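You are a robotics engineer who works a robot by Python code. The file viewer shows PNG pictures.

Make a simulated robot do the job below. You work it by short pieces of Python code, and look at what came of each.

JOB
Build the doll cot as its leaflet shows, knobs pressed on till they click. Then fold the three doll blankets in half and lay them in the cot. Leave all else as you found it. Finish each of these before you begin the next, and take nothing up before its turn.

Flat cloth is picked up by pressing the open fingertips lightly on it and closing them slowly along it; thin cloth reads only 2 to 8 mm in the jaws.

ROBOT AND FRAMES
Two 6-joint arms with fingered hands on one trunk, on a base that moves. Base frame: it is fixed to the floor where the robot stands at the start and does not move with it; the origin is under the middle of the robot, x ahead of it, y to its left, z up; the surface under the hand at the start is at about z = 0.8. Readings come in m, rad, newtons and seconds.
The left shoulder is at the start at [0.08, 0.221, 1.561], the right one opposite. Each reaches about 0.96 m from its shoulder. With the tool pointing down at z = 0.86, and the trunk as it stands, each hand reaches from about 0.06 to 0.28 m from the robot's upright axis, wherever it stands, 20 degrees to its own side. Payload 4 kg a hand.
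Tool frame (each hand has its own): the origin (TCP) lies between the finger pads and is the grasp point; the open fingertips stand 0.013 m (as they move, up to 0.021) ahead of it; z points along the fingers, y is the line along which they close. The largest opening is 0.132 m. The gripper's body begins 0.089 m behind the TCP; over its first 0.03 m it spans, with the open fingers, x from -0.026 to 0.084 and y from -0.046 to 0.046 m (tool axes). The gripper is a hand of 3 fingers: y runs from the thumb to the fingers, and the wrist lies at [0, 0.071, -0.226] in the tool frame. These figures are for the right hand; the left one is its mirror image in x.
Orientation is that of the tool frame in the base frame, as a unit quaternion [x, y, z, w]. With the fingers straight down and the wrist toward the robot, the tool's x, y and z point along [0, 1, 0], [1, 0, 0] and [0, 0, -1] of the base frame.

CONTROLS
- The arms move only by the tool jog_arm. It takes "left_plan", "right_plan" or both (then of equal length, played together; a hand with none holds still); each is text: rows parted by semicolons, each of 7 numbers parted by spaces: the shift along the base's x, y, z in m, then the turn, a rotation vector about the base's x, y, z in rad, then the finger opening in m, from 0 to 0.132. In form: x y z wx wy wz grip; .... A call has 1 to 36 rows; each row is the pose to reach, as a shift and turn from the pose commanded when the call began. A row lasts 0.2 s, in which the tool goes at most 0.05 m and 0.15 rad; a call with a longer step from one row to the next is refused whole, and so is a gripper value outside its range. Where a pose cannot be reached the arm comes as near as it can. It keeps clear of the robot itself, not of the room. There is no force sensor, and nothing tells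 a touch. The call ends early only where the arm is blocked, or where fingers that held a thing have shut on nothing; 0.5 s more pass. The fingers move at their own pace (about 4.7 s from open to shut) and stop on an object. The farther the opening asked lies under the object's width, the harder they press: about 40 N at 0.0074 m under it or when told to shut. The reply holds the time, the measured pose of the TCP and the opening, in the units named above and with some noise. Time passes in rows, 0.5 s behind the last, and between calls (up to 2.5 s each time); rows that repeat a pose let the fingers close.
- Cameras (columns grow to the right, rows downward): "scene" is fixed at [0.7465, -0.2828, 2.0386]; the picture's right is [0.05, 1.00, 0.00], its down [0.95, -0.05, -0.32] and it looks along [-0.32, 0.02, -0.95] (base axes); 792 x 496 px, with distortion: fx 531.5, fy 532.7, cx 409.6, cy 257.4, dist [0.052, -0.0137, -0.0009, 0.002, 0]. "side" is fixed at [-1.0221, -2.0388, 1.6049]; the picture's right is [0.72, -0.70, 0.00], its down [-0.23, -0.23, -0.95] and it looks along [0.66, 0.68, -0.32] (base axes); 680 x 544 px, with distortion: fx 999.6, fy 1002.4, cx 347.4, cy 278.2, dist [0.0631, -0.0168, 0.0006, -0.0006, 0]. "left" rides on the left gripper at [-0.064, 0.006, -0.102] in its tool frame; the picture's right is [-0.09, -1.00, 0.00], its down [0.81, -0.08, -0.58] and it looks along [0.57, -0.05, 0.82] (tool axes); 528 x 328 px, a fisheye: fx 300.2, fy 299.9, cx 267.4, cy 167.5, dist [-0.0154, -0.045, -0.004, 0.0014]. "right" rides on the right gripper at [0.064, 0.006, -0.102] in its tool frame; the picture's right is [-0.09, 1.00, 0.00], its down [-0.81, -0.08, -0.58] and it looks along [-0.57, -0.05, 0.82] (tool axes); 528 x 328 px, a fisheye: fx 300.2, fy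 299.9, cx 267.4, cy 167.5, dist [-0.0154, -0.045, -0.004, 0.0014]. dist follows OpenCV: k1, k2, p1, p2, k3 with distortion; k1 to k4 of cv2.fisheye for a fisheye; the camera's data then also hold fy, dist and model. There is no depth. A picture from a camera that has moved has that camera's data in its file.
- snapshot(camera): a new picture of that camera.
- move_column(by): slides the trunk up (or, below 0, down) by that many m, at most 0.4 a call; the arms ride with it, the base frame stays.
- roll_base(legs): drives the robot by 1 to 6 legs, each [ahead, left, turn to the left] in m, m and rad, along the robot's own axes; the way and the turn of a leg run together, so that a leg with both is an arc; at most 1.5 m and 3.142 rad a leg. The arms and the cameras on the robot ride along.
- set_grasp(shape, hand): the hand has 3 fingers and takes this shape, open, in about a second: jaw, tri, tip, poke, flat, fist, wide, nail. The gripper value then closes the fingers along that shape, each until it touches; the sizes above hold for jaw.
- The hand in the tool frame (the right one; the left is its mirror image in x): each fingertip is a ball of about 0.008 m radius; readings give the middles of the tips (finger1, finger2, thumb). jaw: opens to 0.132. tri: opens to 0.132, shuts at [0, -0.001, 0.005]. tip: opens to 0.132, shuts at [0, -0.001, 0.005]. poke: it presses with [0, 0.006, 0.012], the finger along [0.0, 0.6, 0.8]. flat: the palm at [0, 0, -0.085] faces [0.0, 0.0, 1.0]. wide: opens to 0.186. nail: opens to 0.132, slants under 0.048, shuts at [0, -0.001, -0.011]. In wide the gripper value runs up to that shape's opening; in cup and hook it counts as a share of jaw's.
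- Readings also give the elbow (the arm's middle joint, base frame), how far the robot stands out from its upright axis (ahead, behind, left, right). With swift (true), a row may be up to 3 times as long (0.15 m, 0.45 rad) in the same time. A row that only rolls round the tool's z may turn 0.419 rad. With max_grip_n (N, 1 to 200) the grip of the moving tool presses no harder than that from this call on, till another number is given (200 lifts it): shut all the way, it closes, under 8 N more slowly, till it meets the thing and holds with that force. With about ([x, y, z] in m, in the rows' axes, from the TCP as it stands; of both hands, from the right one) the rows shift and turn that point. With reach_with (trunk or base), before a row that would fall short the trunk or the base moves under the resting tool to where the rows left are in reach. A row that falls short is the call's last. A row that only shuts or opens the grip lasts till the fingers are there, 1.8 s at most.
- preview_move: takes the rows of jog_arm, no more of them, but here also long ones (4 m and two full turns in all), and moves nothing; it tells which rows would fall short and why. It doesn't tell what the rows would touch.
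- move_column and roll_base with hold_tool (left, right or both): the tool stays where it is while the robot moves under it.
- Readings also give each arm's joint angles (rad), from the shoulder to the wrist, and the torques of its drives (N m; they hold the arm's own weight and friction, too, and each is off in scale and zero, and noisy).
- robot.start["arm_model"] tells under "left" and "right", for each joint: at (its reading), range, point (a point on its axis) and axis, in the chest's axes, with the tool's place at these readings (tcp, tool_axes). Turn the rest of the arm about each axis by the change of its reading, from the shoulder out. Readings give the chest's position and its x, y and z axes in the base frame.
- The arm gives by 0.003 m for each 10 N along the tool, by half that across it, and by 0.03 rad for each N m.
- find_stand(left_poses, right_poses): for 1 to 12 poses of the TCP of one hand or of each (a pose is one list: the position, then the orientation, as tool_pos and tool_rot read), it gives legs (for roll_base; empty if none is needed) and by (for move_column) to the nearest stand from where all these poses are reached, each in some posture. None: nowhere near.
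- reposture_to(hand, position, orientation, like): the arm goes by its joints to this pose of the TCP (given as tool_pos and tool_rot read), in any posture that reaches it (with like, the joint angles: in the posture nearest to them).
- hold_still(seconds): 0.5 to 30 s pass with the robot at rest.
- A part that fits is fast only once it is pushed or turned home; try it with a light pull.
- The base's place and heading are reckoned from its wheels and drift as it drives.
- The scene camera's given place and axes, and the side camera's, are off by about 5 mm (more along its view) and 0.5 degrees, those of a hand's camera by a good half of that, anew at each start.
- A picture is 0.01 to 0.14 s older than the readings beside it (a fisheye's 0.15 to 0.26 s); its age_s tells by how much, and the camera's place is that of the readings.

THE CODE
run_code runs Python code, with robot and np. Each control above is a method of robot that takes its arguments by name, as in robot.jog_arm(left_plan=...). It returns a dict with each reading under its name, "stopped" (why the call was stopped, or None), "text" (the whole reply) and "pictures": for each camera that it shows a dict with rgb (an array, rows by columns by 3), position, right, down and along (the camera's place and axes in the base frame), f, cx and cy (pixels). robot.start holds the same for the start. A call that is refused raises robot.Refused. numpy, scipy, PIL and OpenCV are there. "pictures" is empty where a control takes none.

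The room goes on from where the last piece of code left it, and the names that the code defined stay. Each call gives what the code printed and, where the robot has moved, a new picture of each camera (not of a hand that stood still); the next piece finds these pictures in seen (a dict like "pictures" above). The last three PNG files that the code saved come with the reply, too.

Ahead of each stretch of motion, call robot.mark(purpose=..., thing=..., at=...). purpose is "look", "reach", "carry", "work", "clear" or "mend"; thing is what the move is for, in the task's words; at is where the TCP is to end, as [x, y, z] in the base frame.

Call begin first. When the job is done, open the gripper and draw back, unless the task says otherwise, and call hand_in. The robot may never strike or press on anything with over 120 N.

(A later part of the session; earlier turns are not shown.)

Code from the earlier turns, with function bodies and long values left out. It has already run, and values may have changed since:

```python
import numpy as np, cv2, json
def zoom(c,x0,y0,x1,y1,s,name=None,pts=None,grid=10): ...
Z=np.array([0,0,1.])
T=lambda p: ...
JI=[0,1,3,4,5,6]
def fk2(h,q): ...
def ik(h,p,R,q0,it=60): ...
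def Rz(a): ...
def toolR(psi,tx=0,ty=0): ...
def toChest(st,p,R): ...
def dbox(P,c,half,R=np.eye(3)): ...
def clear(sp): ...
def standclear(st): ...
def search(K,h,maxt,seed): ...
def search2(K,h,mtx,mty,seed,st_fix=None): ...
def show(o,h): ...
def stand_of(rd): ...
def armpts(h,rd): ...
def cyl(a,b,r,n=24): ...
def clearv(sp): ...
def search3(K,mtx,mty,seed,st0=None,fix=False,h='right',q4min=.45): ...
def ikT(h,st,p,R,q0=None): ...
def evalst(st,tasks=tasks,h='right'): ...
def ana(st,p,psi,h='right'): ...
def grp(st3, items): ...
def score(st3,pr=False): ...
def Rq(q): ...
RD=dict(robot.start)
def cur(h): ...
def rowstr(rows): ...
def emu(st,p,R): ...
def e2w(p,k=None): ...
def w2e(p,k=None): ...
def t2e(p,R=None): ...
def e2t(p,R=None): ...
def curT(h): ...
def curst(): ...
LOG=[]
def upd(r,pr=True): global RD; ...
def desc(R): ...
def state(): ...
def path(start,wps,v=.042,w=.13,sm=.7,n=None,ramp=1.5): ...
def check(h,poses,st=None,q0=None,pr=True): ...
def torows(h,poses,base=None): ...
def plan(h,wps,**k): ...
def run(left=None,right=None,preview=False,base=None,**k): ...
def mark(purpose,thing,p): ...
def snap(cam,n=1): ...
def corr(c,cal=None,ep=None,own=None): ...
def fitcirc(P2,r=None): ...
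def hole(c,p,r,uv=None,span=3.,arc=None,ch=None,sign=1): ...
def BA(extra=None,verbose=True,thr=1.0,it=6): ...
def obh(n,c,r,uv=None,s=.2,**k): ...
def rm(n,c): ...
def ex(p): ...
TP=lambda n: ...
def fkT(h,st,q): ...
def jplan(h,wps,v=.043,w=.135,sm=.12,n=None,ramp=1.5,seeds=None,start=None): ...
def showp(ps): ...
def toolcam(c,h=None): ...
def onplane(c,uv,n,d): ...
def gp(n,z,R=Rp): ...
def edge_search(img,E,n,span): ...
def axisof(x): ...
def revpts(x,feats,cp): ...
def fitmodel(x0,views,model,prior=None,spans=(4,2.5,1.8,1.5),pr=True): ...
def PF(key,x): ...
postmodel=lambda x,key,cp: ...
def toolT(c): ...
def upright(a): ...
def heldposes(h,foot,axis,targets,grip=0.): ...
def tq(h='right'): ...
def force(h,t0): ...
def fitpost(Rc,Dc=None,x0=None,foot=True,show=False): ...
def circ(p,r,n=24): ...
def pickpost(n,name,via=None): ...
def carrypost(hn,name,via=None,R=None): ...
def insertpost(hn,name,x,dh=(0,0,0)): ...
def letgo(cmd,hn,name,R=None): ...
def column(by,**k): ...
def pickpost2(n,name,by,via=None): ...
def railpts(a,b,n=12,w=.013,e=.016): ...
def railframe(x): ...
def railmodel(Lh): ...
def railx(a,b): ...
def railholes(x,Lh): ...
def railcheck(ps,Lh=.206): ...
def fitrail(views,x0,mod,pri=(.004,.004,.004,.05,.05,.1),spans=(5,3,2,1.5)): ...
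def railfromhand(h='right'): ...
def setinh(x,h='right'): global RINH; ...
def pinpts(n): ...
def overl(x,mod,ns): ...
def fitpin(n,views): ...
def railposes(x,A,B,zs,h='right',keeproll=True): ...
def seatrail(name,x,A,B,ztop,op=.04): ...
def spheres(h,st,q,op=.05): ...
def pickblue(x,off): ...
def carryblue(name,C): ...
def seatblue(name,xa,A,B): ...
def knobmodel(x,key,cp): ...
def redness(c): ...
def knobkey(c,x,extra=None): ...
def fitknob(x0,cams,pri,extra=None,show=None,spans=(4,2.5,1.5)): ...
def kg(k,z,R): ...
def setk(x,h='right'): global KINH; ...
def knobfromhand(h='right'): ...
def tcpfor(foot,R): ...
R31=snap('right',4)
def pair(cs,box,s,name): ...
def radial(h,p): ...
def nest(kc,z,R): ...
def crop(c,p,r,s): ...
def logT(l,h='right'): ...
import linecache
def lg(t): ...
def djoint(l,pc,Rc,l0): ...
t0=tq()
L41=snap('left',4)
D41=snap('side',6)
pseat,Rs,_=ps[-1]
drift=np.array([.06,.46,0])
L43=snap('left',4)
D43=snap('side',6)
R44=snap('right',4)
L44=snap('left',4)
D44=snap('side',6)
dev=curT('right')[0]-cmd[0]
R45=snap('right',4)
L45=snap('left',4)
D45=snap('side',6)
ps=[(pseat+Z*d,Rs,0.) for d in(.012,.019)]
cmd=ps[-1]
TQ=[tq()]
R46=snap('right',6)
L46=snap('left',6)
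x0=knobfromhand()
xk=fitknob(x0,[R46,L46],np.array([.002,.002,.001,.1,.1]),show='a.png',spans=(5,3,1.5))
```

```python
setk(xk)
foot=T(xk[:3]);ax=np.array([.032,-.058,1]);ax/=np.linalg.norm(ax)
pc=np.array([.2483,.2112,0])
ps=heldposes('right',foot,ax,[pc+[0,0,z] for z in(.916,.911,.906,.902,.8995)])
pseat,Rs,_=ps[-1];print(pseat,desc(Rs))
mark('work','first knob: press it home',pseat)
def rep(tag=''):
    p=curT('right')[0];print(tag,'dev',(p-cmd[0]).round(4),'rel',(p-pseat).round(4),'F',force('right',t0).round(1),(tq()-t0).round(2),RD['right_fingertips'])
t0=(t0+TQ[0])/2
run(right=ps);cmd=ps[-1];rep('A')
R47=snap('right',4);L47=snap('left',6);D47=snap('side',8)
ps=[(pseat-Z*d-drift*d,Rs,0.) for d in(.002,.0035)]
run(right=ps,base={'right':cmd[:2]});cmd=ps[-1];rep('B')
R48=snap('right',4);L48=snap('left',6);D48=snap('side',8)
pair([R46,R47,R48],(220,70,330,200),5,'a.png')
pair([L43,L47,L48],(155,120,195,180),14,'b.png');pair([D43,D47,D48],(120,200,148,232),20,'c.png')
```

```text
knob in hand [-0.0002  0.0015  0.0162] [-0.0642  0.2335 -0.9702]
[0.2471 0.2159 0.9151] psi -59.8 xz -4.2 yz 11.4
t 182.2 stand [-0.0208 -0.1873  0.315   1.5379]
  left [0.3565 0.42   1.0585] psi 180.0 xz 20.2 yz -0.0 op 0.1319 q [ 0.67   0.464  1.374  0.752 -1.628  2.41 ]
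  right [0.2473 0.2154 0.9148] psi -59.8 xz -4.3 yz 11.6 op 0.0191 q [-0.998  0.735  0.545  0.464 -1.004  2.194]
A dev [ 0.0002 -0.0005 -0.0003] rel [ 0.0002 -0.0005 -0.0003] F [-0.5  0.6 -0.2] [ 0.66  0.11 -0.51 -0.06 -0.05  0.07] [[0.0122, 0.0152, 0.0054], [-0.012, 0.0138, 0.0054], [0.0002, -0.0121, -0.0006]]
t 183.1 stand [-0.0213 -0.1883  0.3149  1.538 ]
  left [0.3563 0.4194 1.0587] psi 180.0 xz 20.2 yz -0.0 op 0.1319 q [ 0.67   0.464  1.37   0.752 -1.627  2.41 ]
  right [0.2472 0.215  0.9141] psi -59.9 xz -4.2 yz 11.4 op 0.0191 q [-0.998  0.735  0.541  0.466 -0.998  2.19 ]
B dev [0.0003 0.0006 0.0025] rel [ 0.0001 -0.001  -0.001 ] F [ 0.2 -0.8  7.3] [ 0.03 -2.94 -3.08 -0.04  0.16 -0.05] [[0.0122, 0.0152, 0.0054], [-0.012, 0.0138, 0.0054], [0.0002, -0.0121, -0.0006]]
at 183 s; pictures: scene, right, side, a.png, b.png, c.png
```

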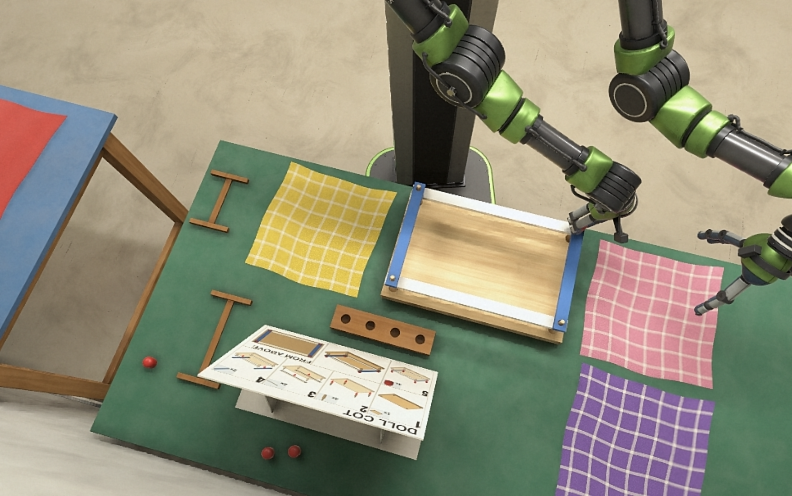

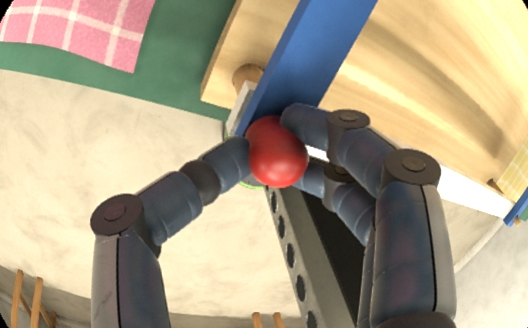

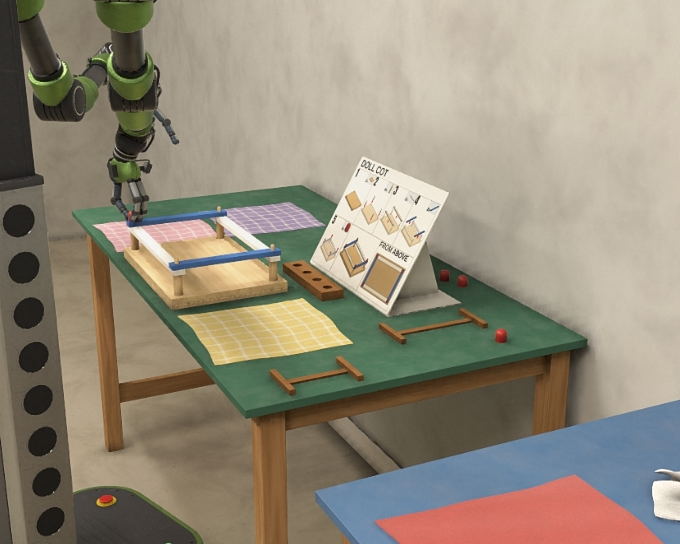

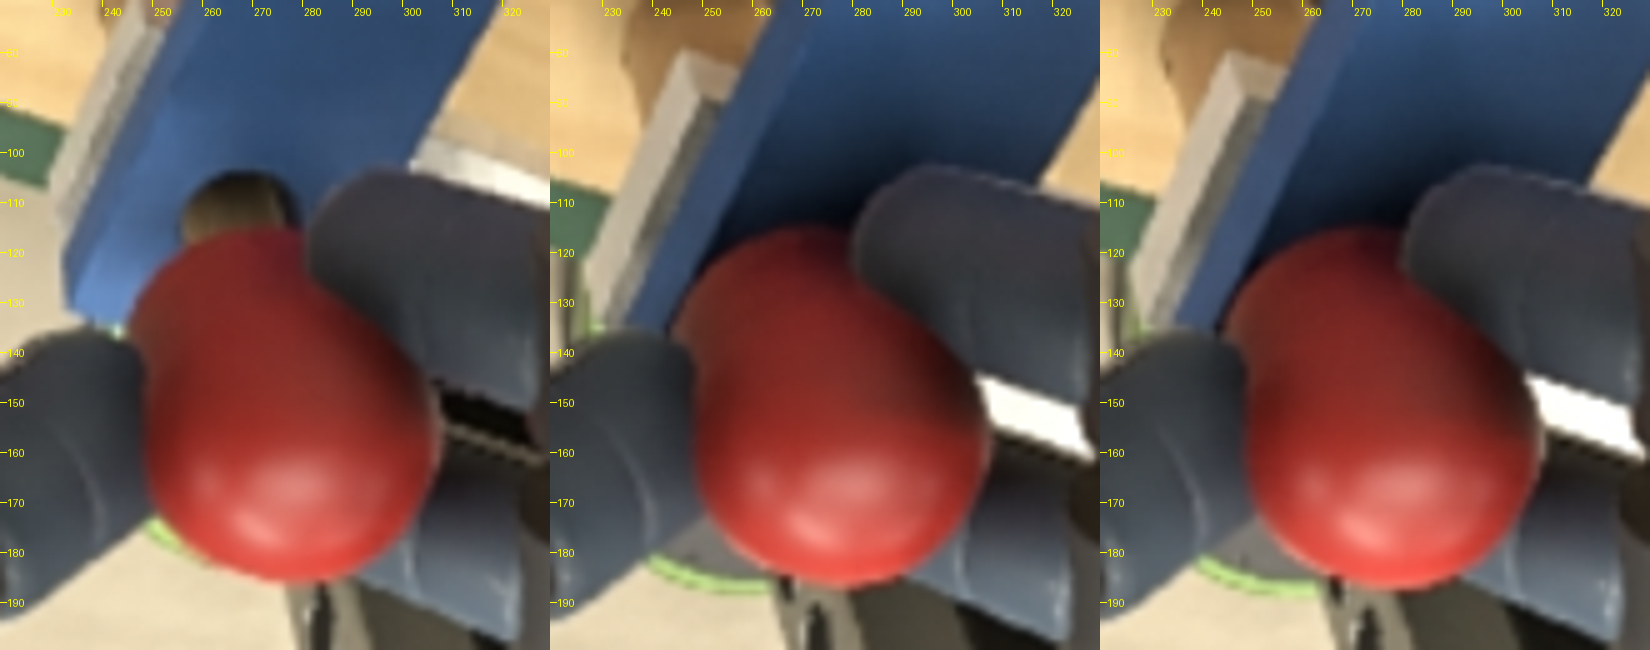

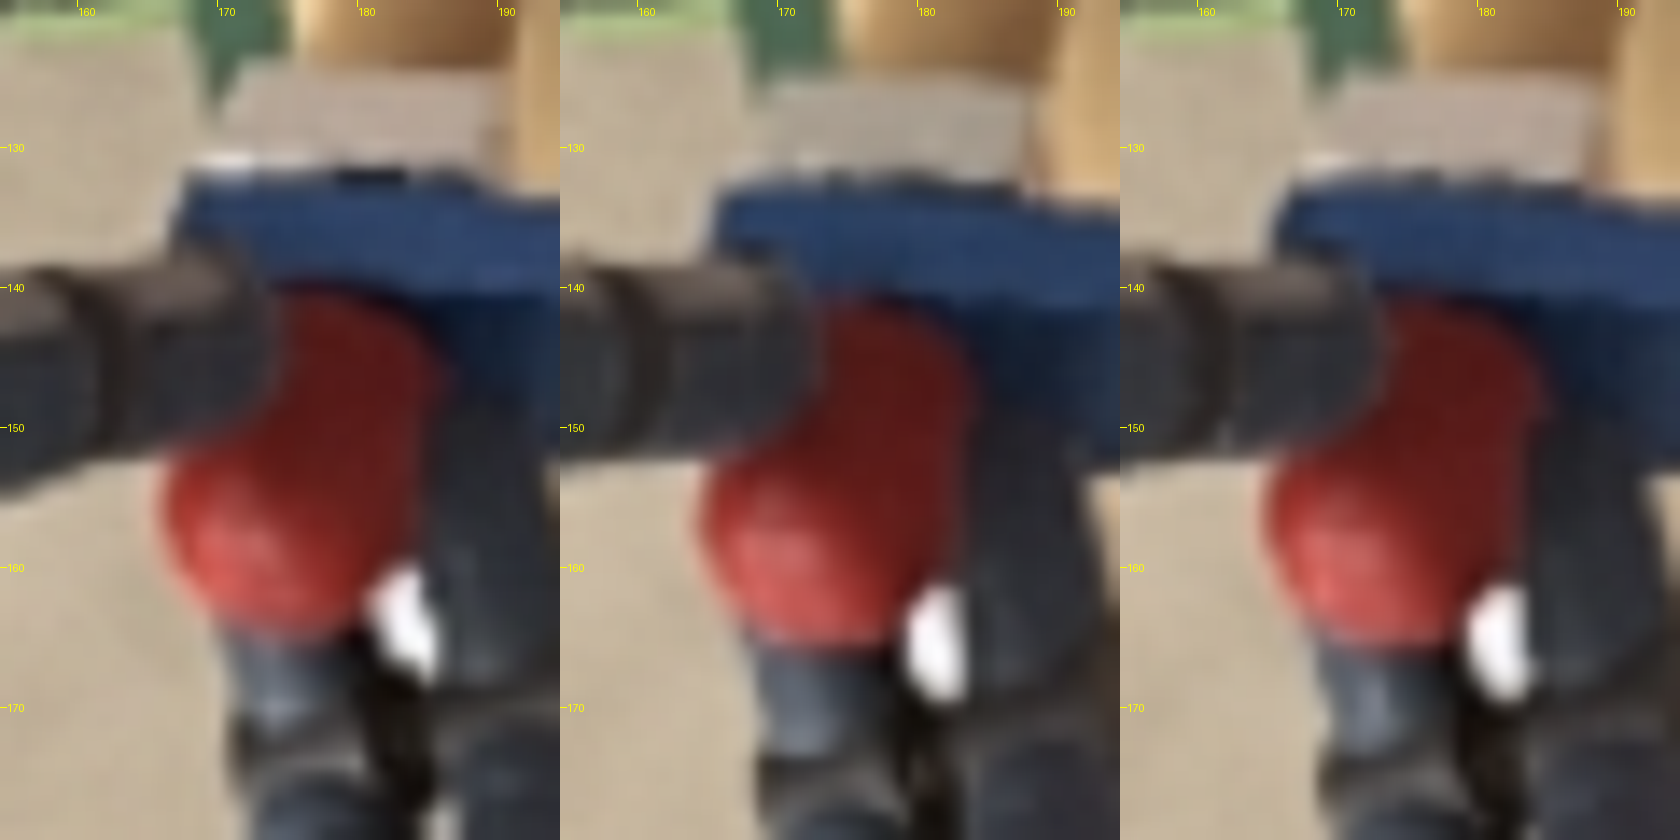

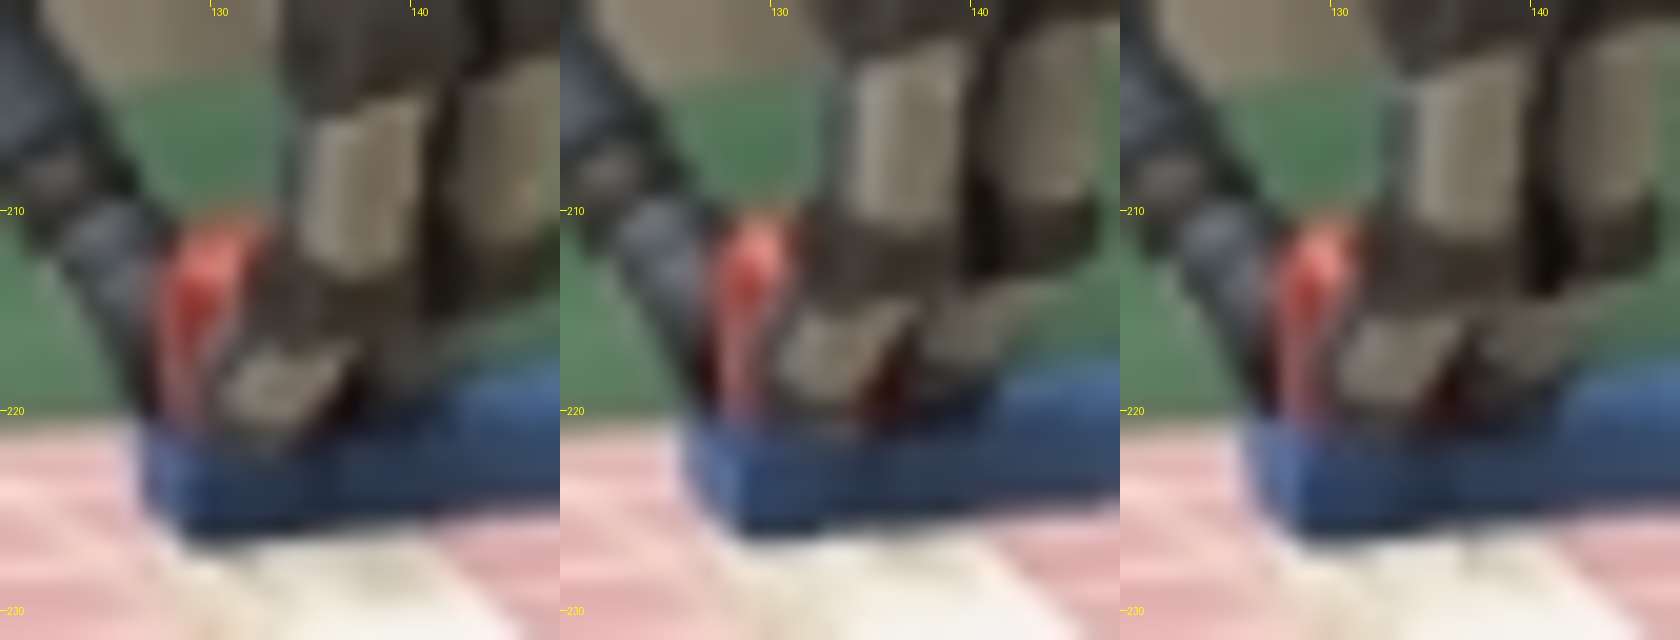

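```python
ps=[(pseat-Z*d-drift*d,Rs,0.) for d in(.008,.014,.020,.025,.027,.027,.020,.012,.006,.003)]
run(right=ps,base={'right':cmd[:2]});cmd=ps[-1];rep('C')
R49=snap('right',4);L49=snap('left',6);D49=snap('side',8)
pair([R47,R48,R49],(220,70,330,200),5,'a.png')
pair([L47,L48,L49],(155,120,195,180),14,'b.png');pair([D47,D48,D49],(120,200,148,232),20,'c.png')
```

```text
t 185.4 stand [-0.0211 -0.1878  0.3149  1.5375]
  left [0.3567 0.4199 1.0589] psi 179.9 xz 20.2 yz -0.0 op 0.1319 q [ 0.67   0.466  1.372  0.752 -1.628  2.41 ]
  right [0.2471 0.2151 0.9136] psi -59.9 xz -4.1 yz 11.6 op 0.0191 q [-1.     0.735  0.543  0.461 -0.998  2.194]
C dev [0.0002 0.0006 0.0015] rel [ 0.     -0.0008 -0.0015] F [0.1 0.6 4.2] [ 0.48 -2.16 -2.52  0.01 -0.14  0.  ] [[0.0126, 0.0163, 0.0046], [-0.0115, 0.0157, 0.0044], [0.0005, -0.0117, -0.0014]]
at 185 s; pictures: scene, side, a.png, b.png, c.png
```

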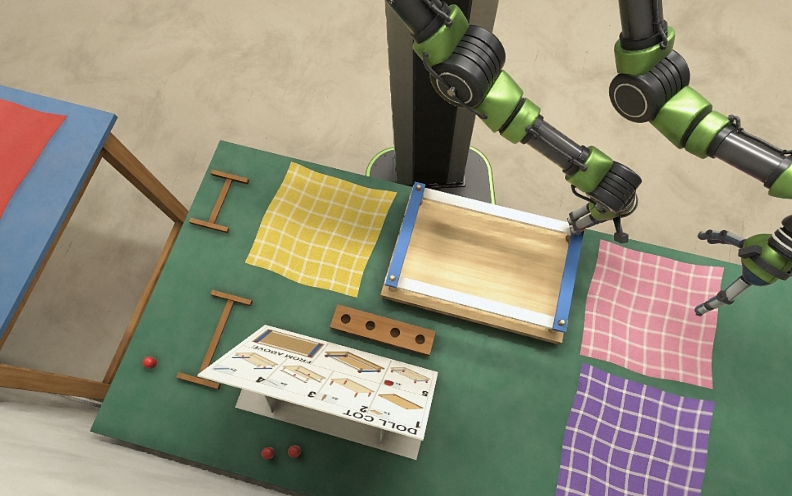

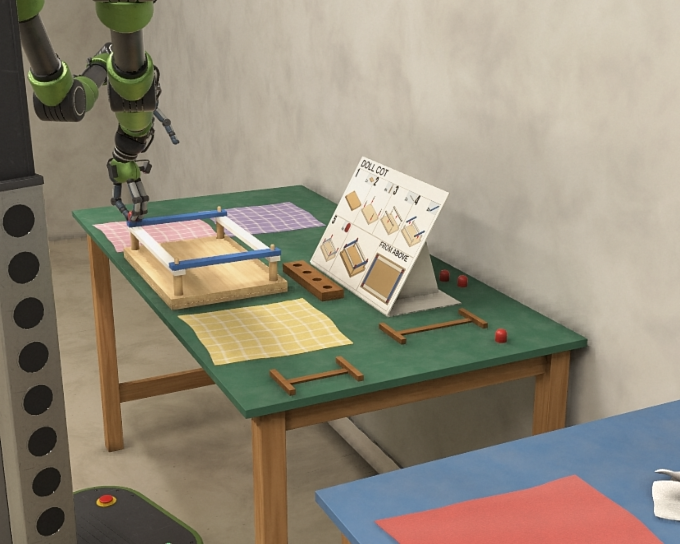

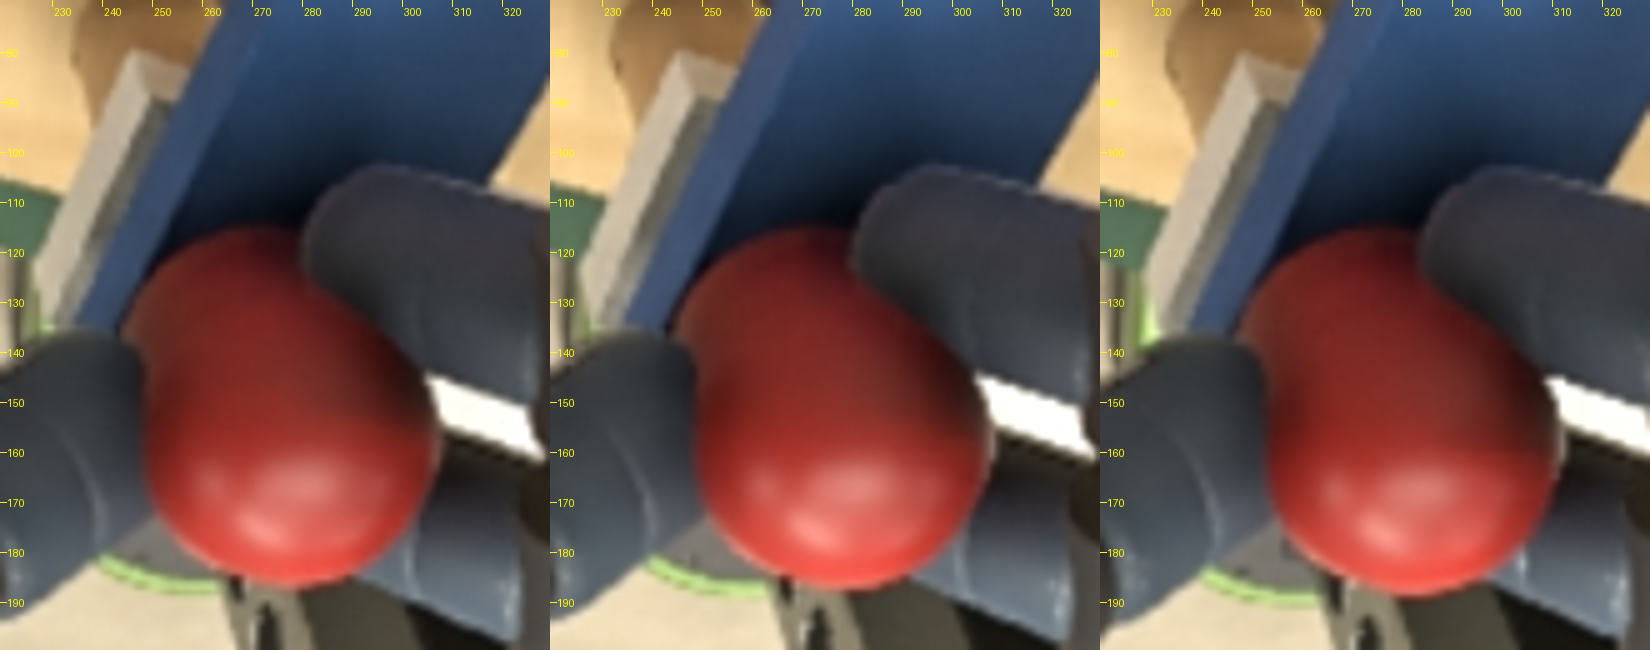

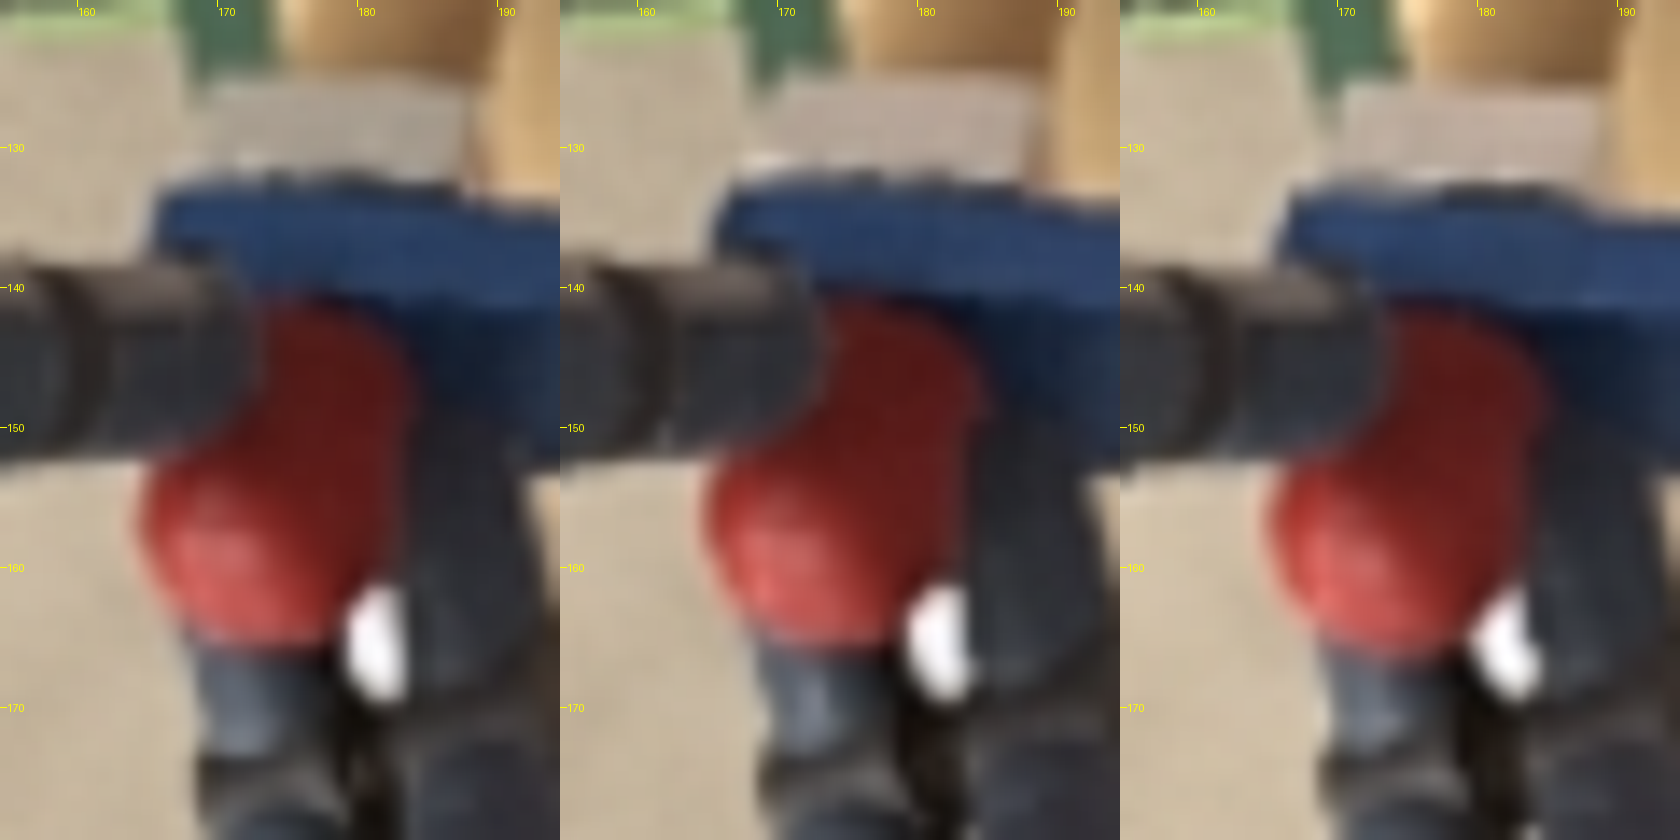

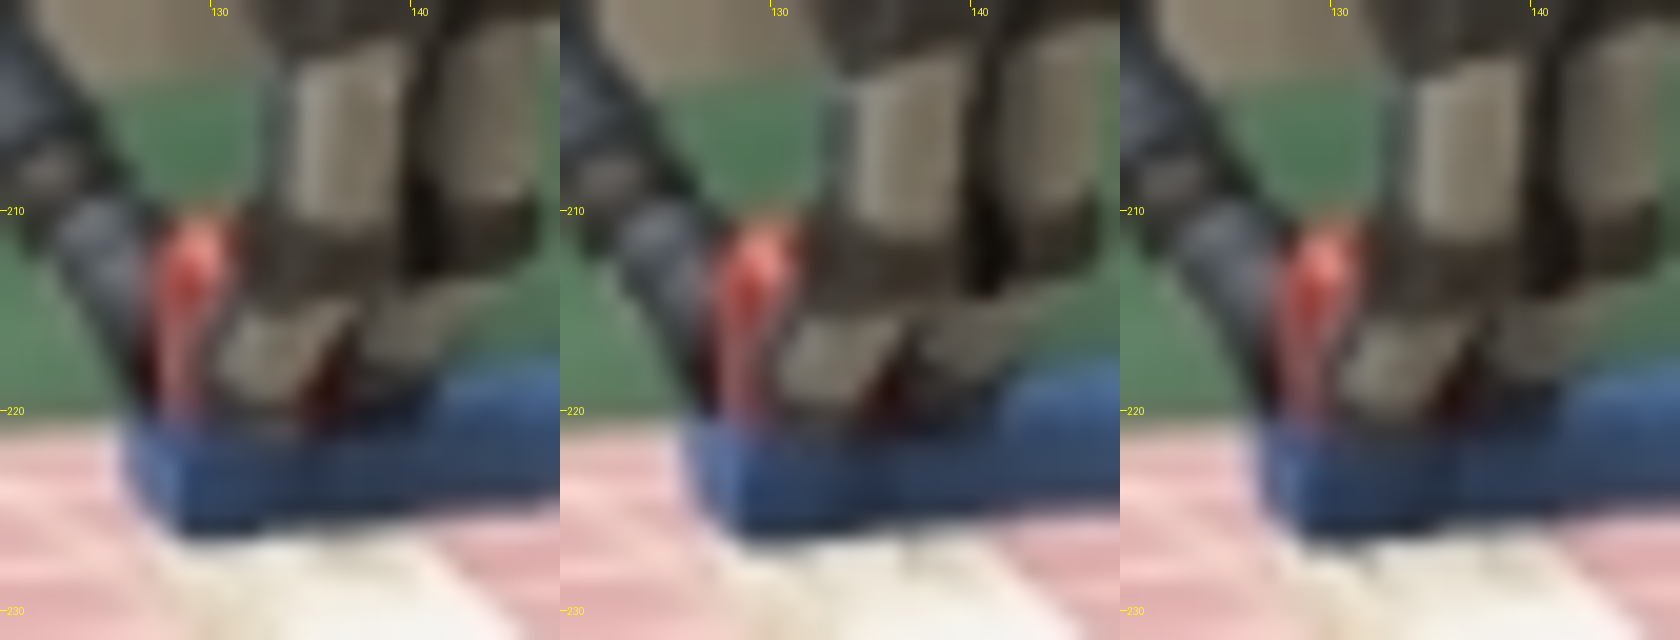

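```python
mark('work','first knob: very light pull',pseat)
ps=[(pseat-Z*d-drift*d,Rs,0.) for d in(.0013,-.0002)]
run(right=ps,base={'right':cmd[:2]});cmd=ps[-1];rep('D')
R50=snap('right',4);L50=snap('left',6);D50=snap('side',8)
pair([R47,R49,R50],(220,70,330,200),5,'a.png')
pair([L47,L49,L50],(155,120,195,180),14,'b.png');pair([D47,D49,D50],(120,200,148,232),20,'c.png')
for c in (R47,R48,R49,R50): print(toolT(c)[0])
```

```text
t 186.0 stand [-0.0206 -0.1872  0.3149  1.5378]
  left [0.3567 0.4201 1.0588] psi 180.0 xz 20.2 yz -0.0 op 0.1319 q [ 0.67   0.464  1.374  0.752 -1.628  2.412]
  right [0.2475 0.2152 0.9147] psi -59.8 xz -4.3 yz 11.6 op 0.0182 q [-0.998  0.733  0.548  0.464 -1.005  2.196]
D dev [ 0.0004 -0.0009 -0.0006] rel [ 0.0004 -0.0008 -0.0004] F [-0.1  0.5 -0.4] [ 0.57  0.07 -0.3   0.07 -0.06  0.04] [[0.0126, 0.0163, 0.0046], [-0.0126, 0.0138, 0.0049], [-0.0003, -0.0115, 0.0001]]
[0.2486 0.2161 0.9147]
[0.2487 0.2157 0.914 ]
[0.2485 0.2159 0.9134]
[0.249  0.2159 0.9146]
at 186 s; pictures: scene, side, a.png, b.png, c.png
```

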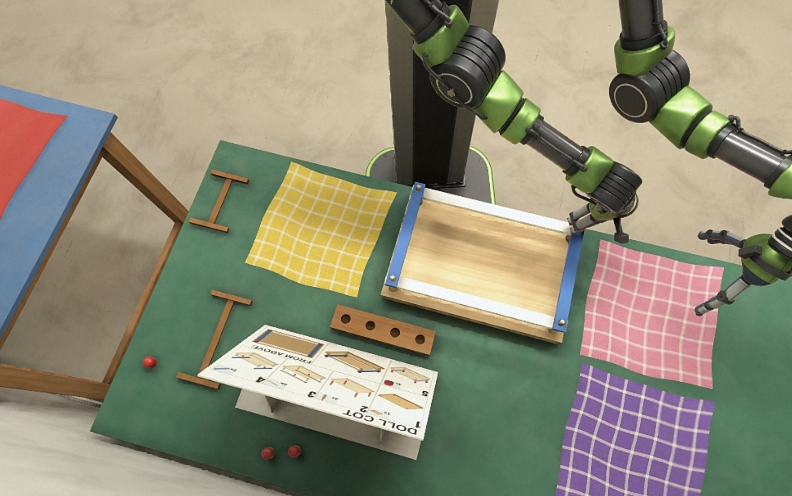

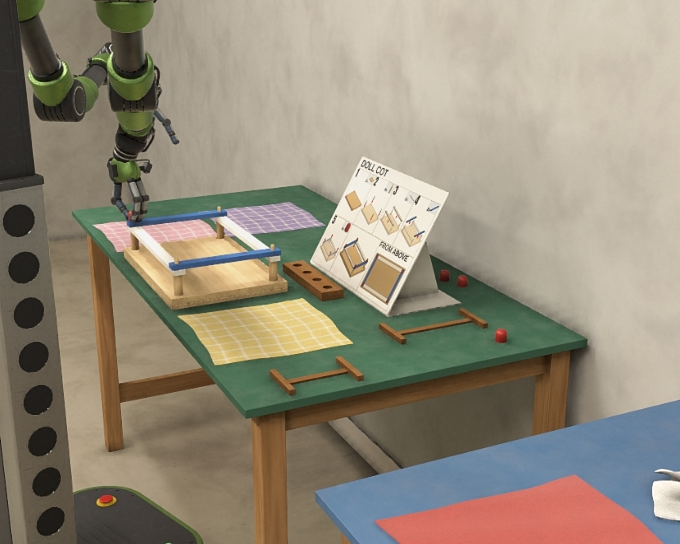

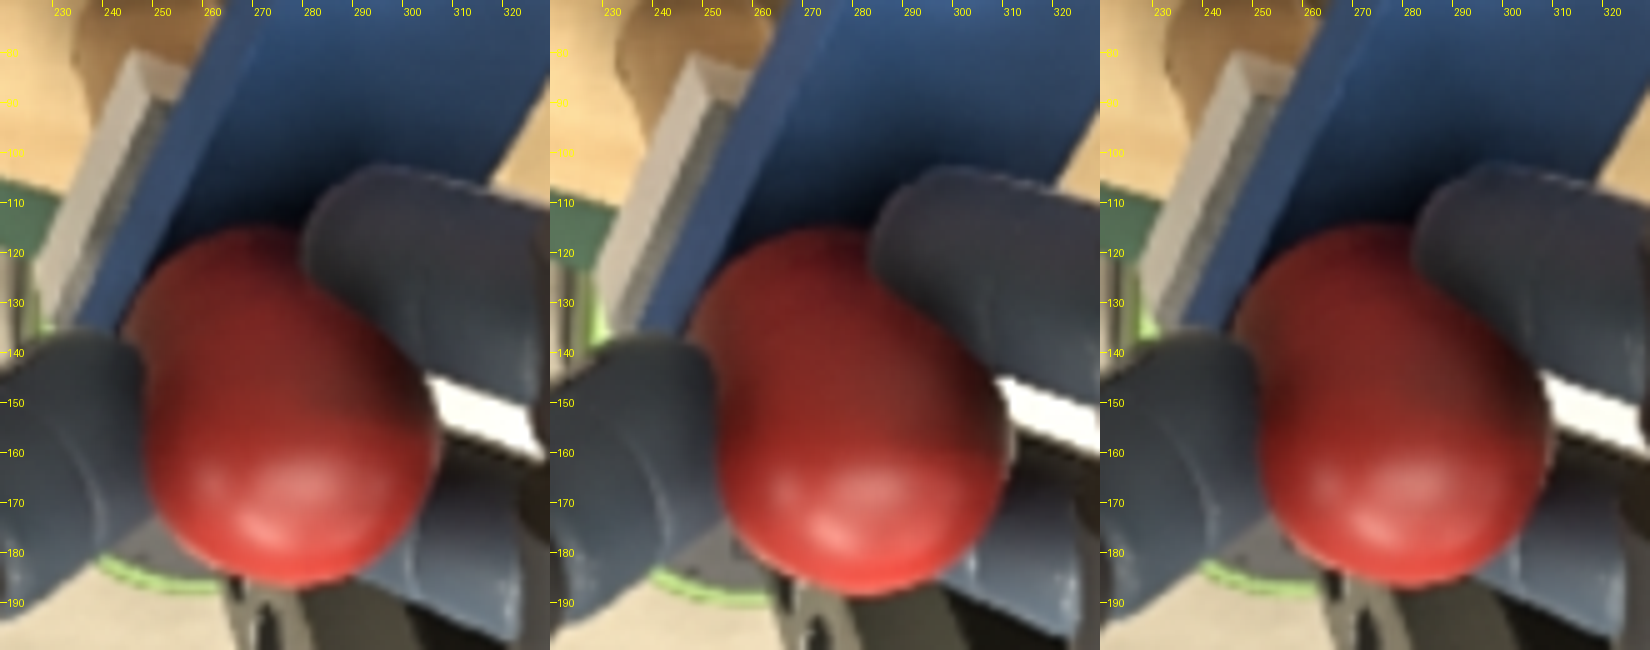

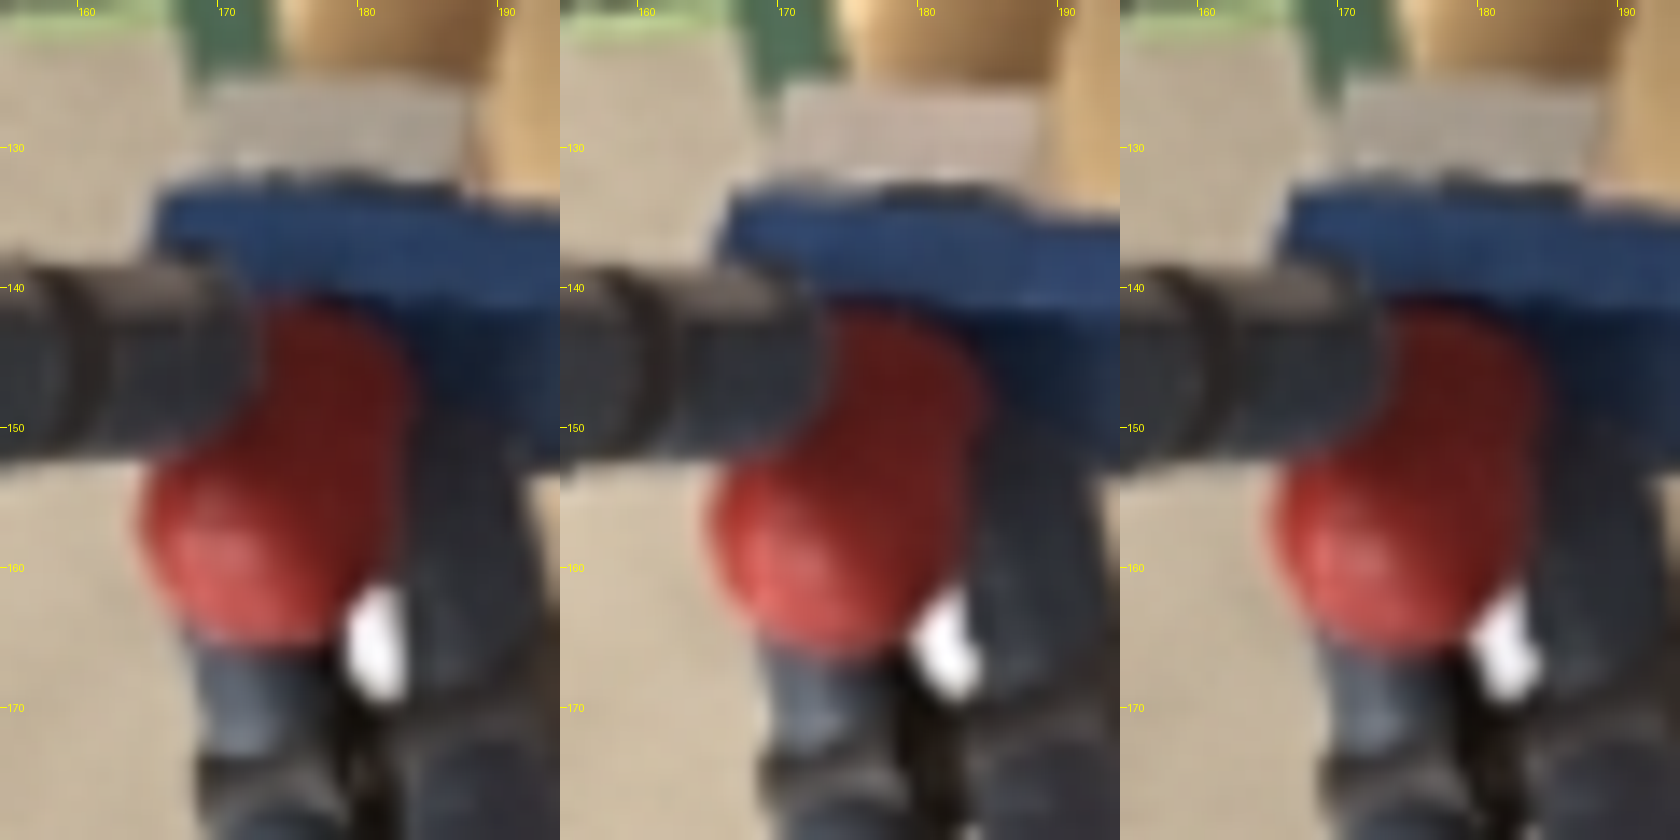

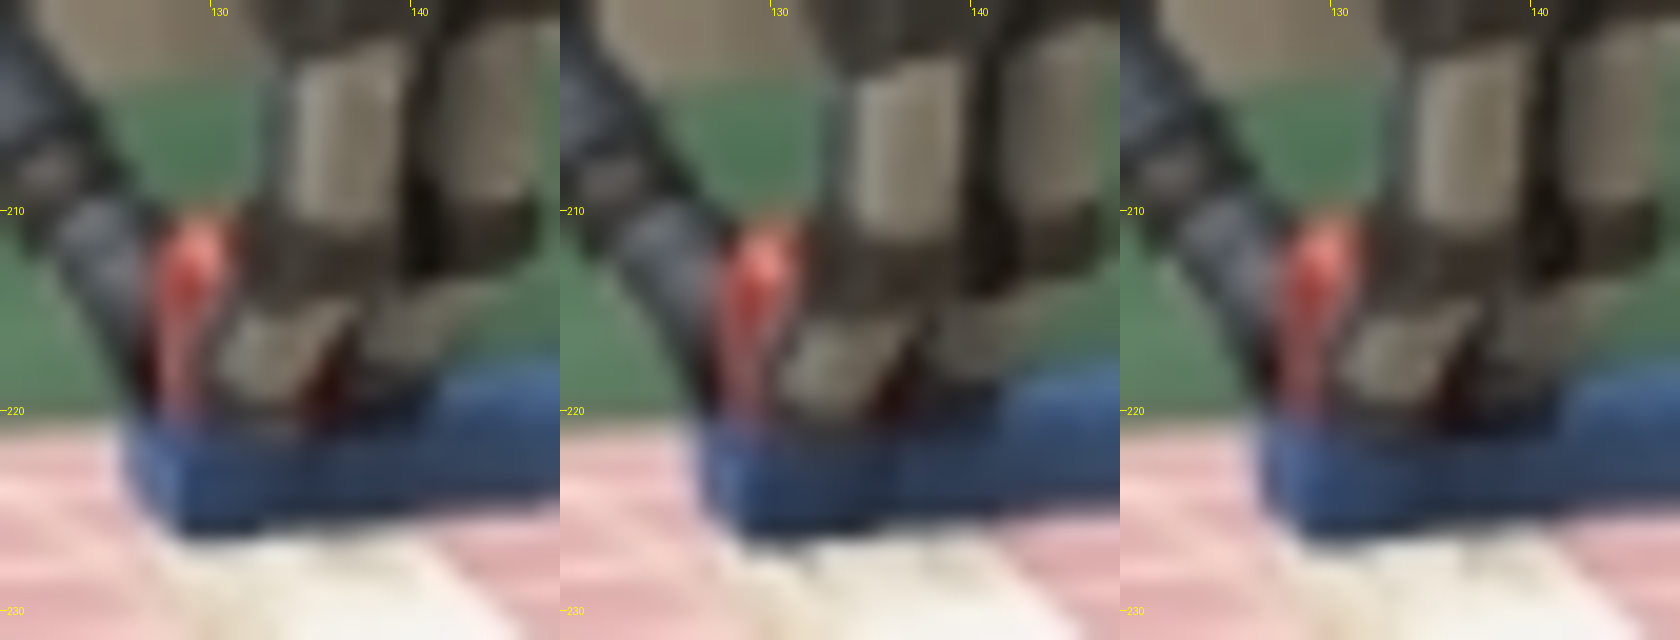

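```python
ps=[(pseat-Z*d-drift*0,Rs,0.) for d in(-.0017,)]
run(right=ps,base={'right':cmd[:2]});cmd=ps[-1];rep('E')
R51=snap('right',4);L51=snap('left',6);D51=snap('side',8)
pair([R47,R50,R51],(220,70,330,200),5,'a.png')
pair([L47,L50,L51],(155,120,195,180),14,'b.png');pair([D47,D50,D51],(120,200,148,232),20,'c.png')
for c in (R47,R50,R51): print(toolT(c)[0])
```

```text
t 186.6 stand [-0.0207 -0.1873  0.315   1.5379]
  left [0.3565 0.4199 1.0588] psi 180.0 xz 20.2 yz -0.0 op 0.1319 q [ 0.67   0.464  1.374  0.752 -1.628  2.412]
  right [0.2474 0.2158 0.9165] psi -59.7 xz -4.4 yz 11.5 op 0.0182 q [-0.998  0.733  0.555  0.463 -1.011  2.197]
E dev [ 0.0003 -0.0002 -0.0003] rel [ 0.0003 -0.0002  0.0014] F [-0.2  0.1 -1.3] [ 0.18  1.27 -0.15  0.01  0.01  0.02] [[0.0126, 0.0163, 0.0046], [-0.0126, 0.0138, 0.0049], [-0.0003, -0.0115, 0.0001]]
[0.2486 0.2161 0.9147]
[0.249  0.2159 0.9146]
[0.2488 0.2165 0.9165]
at 187 s; pictures: scene, side, a.png, b.png, c.png
```

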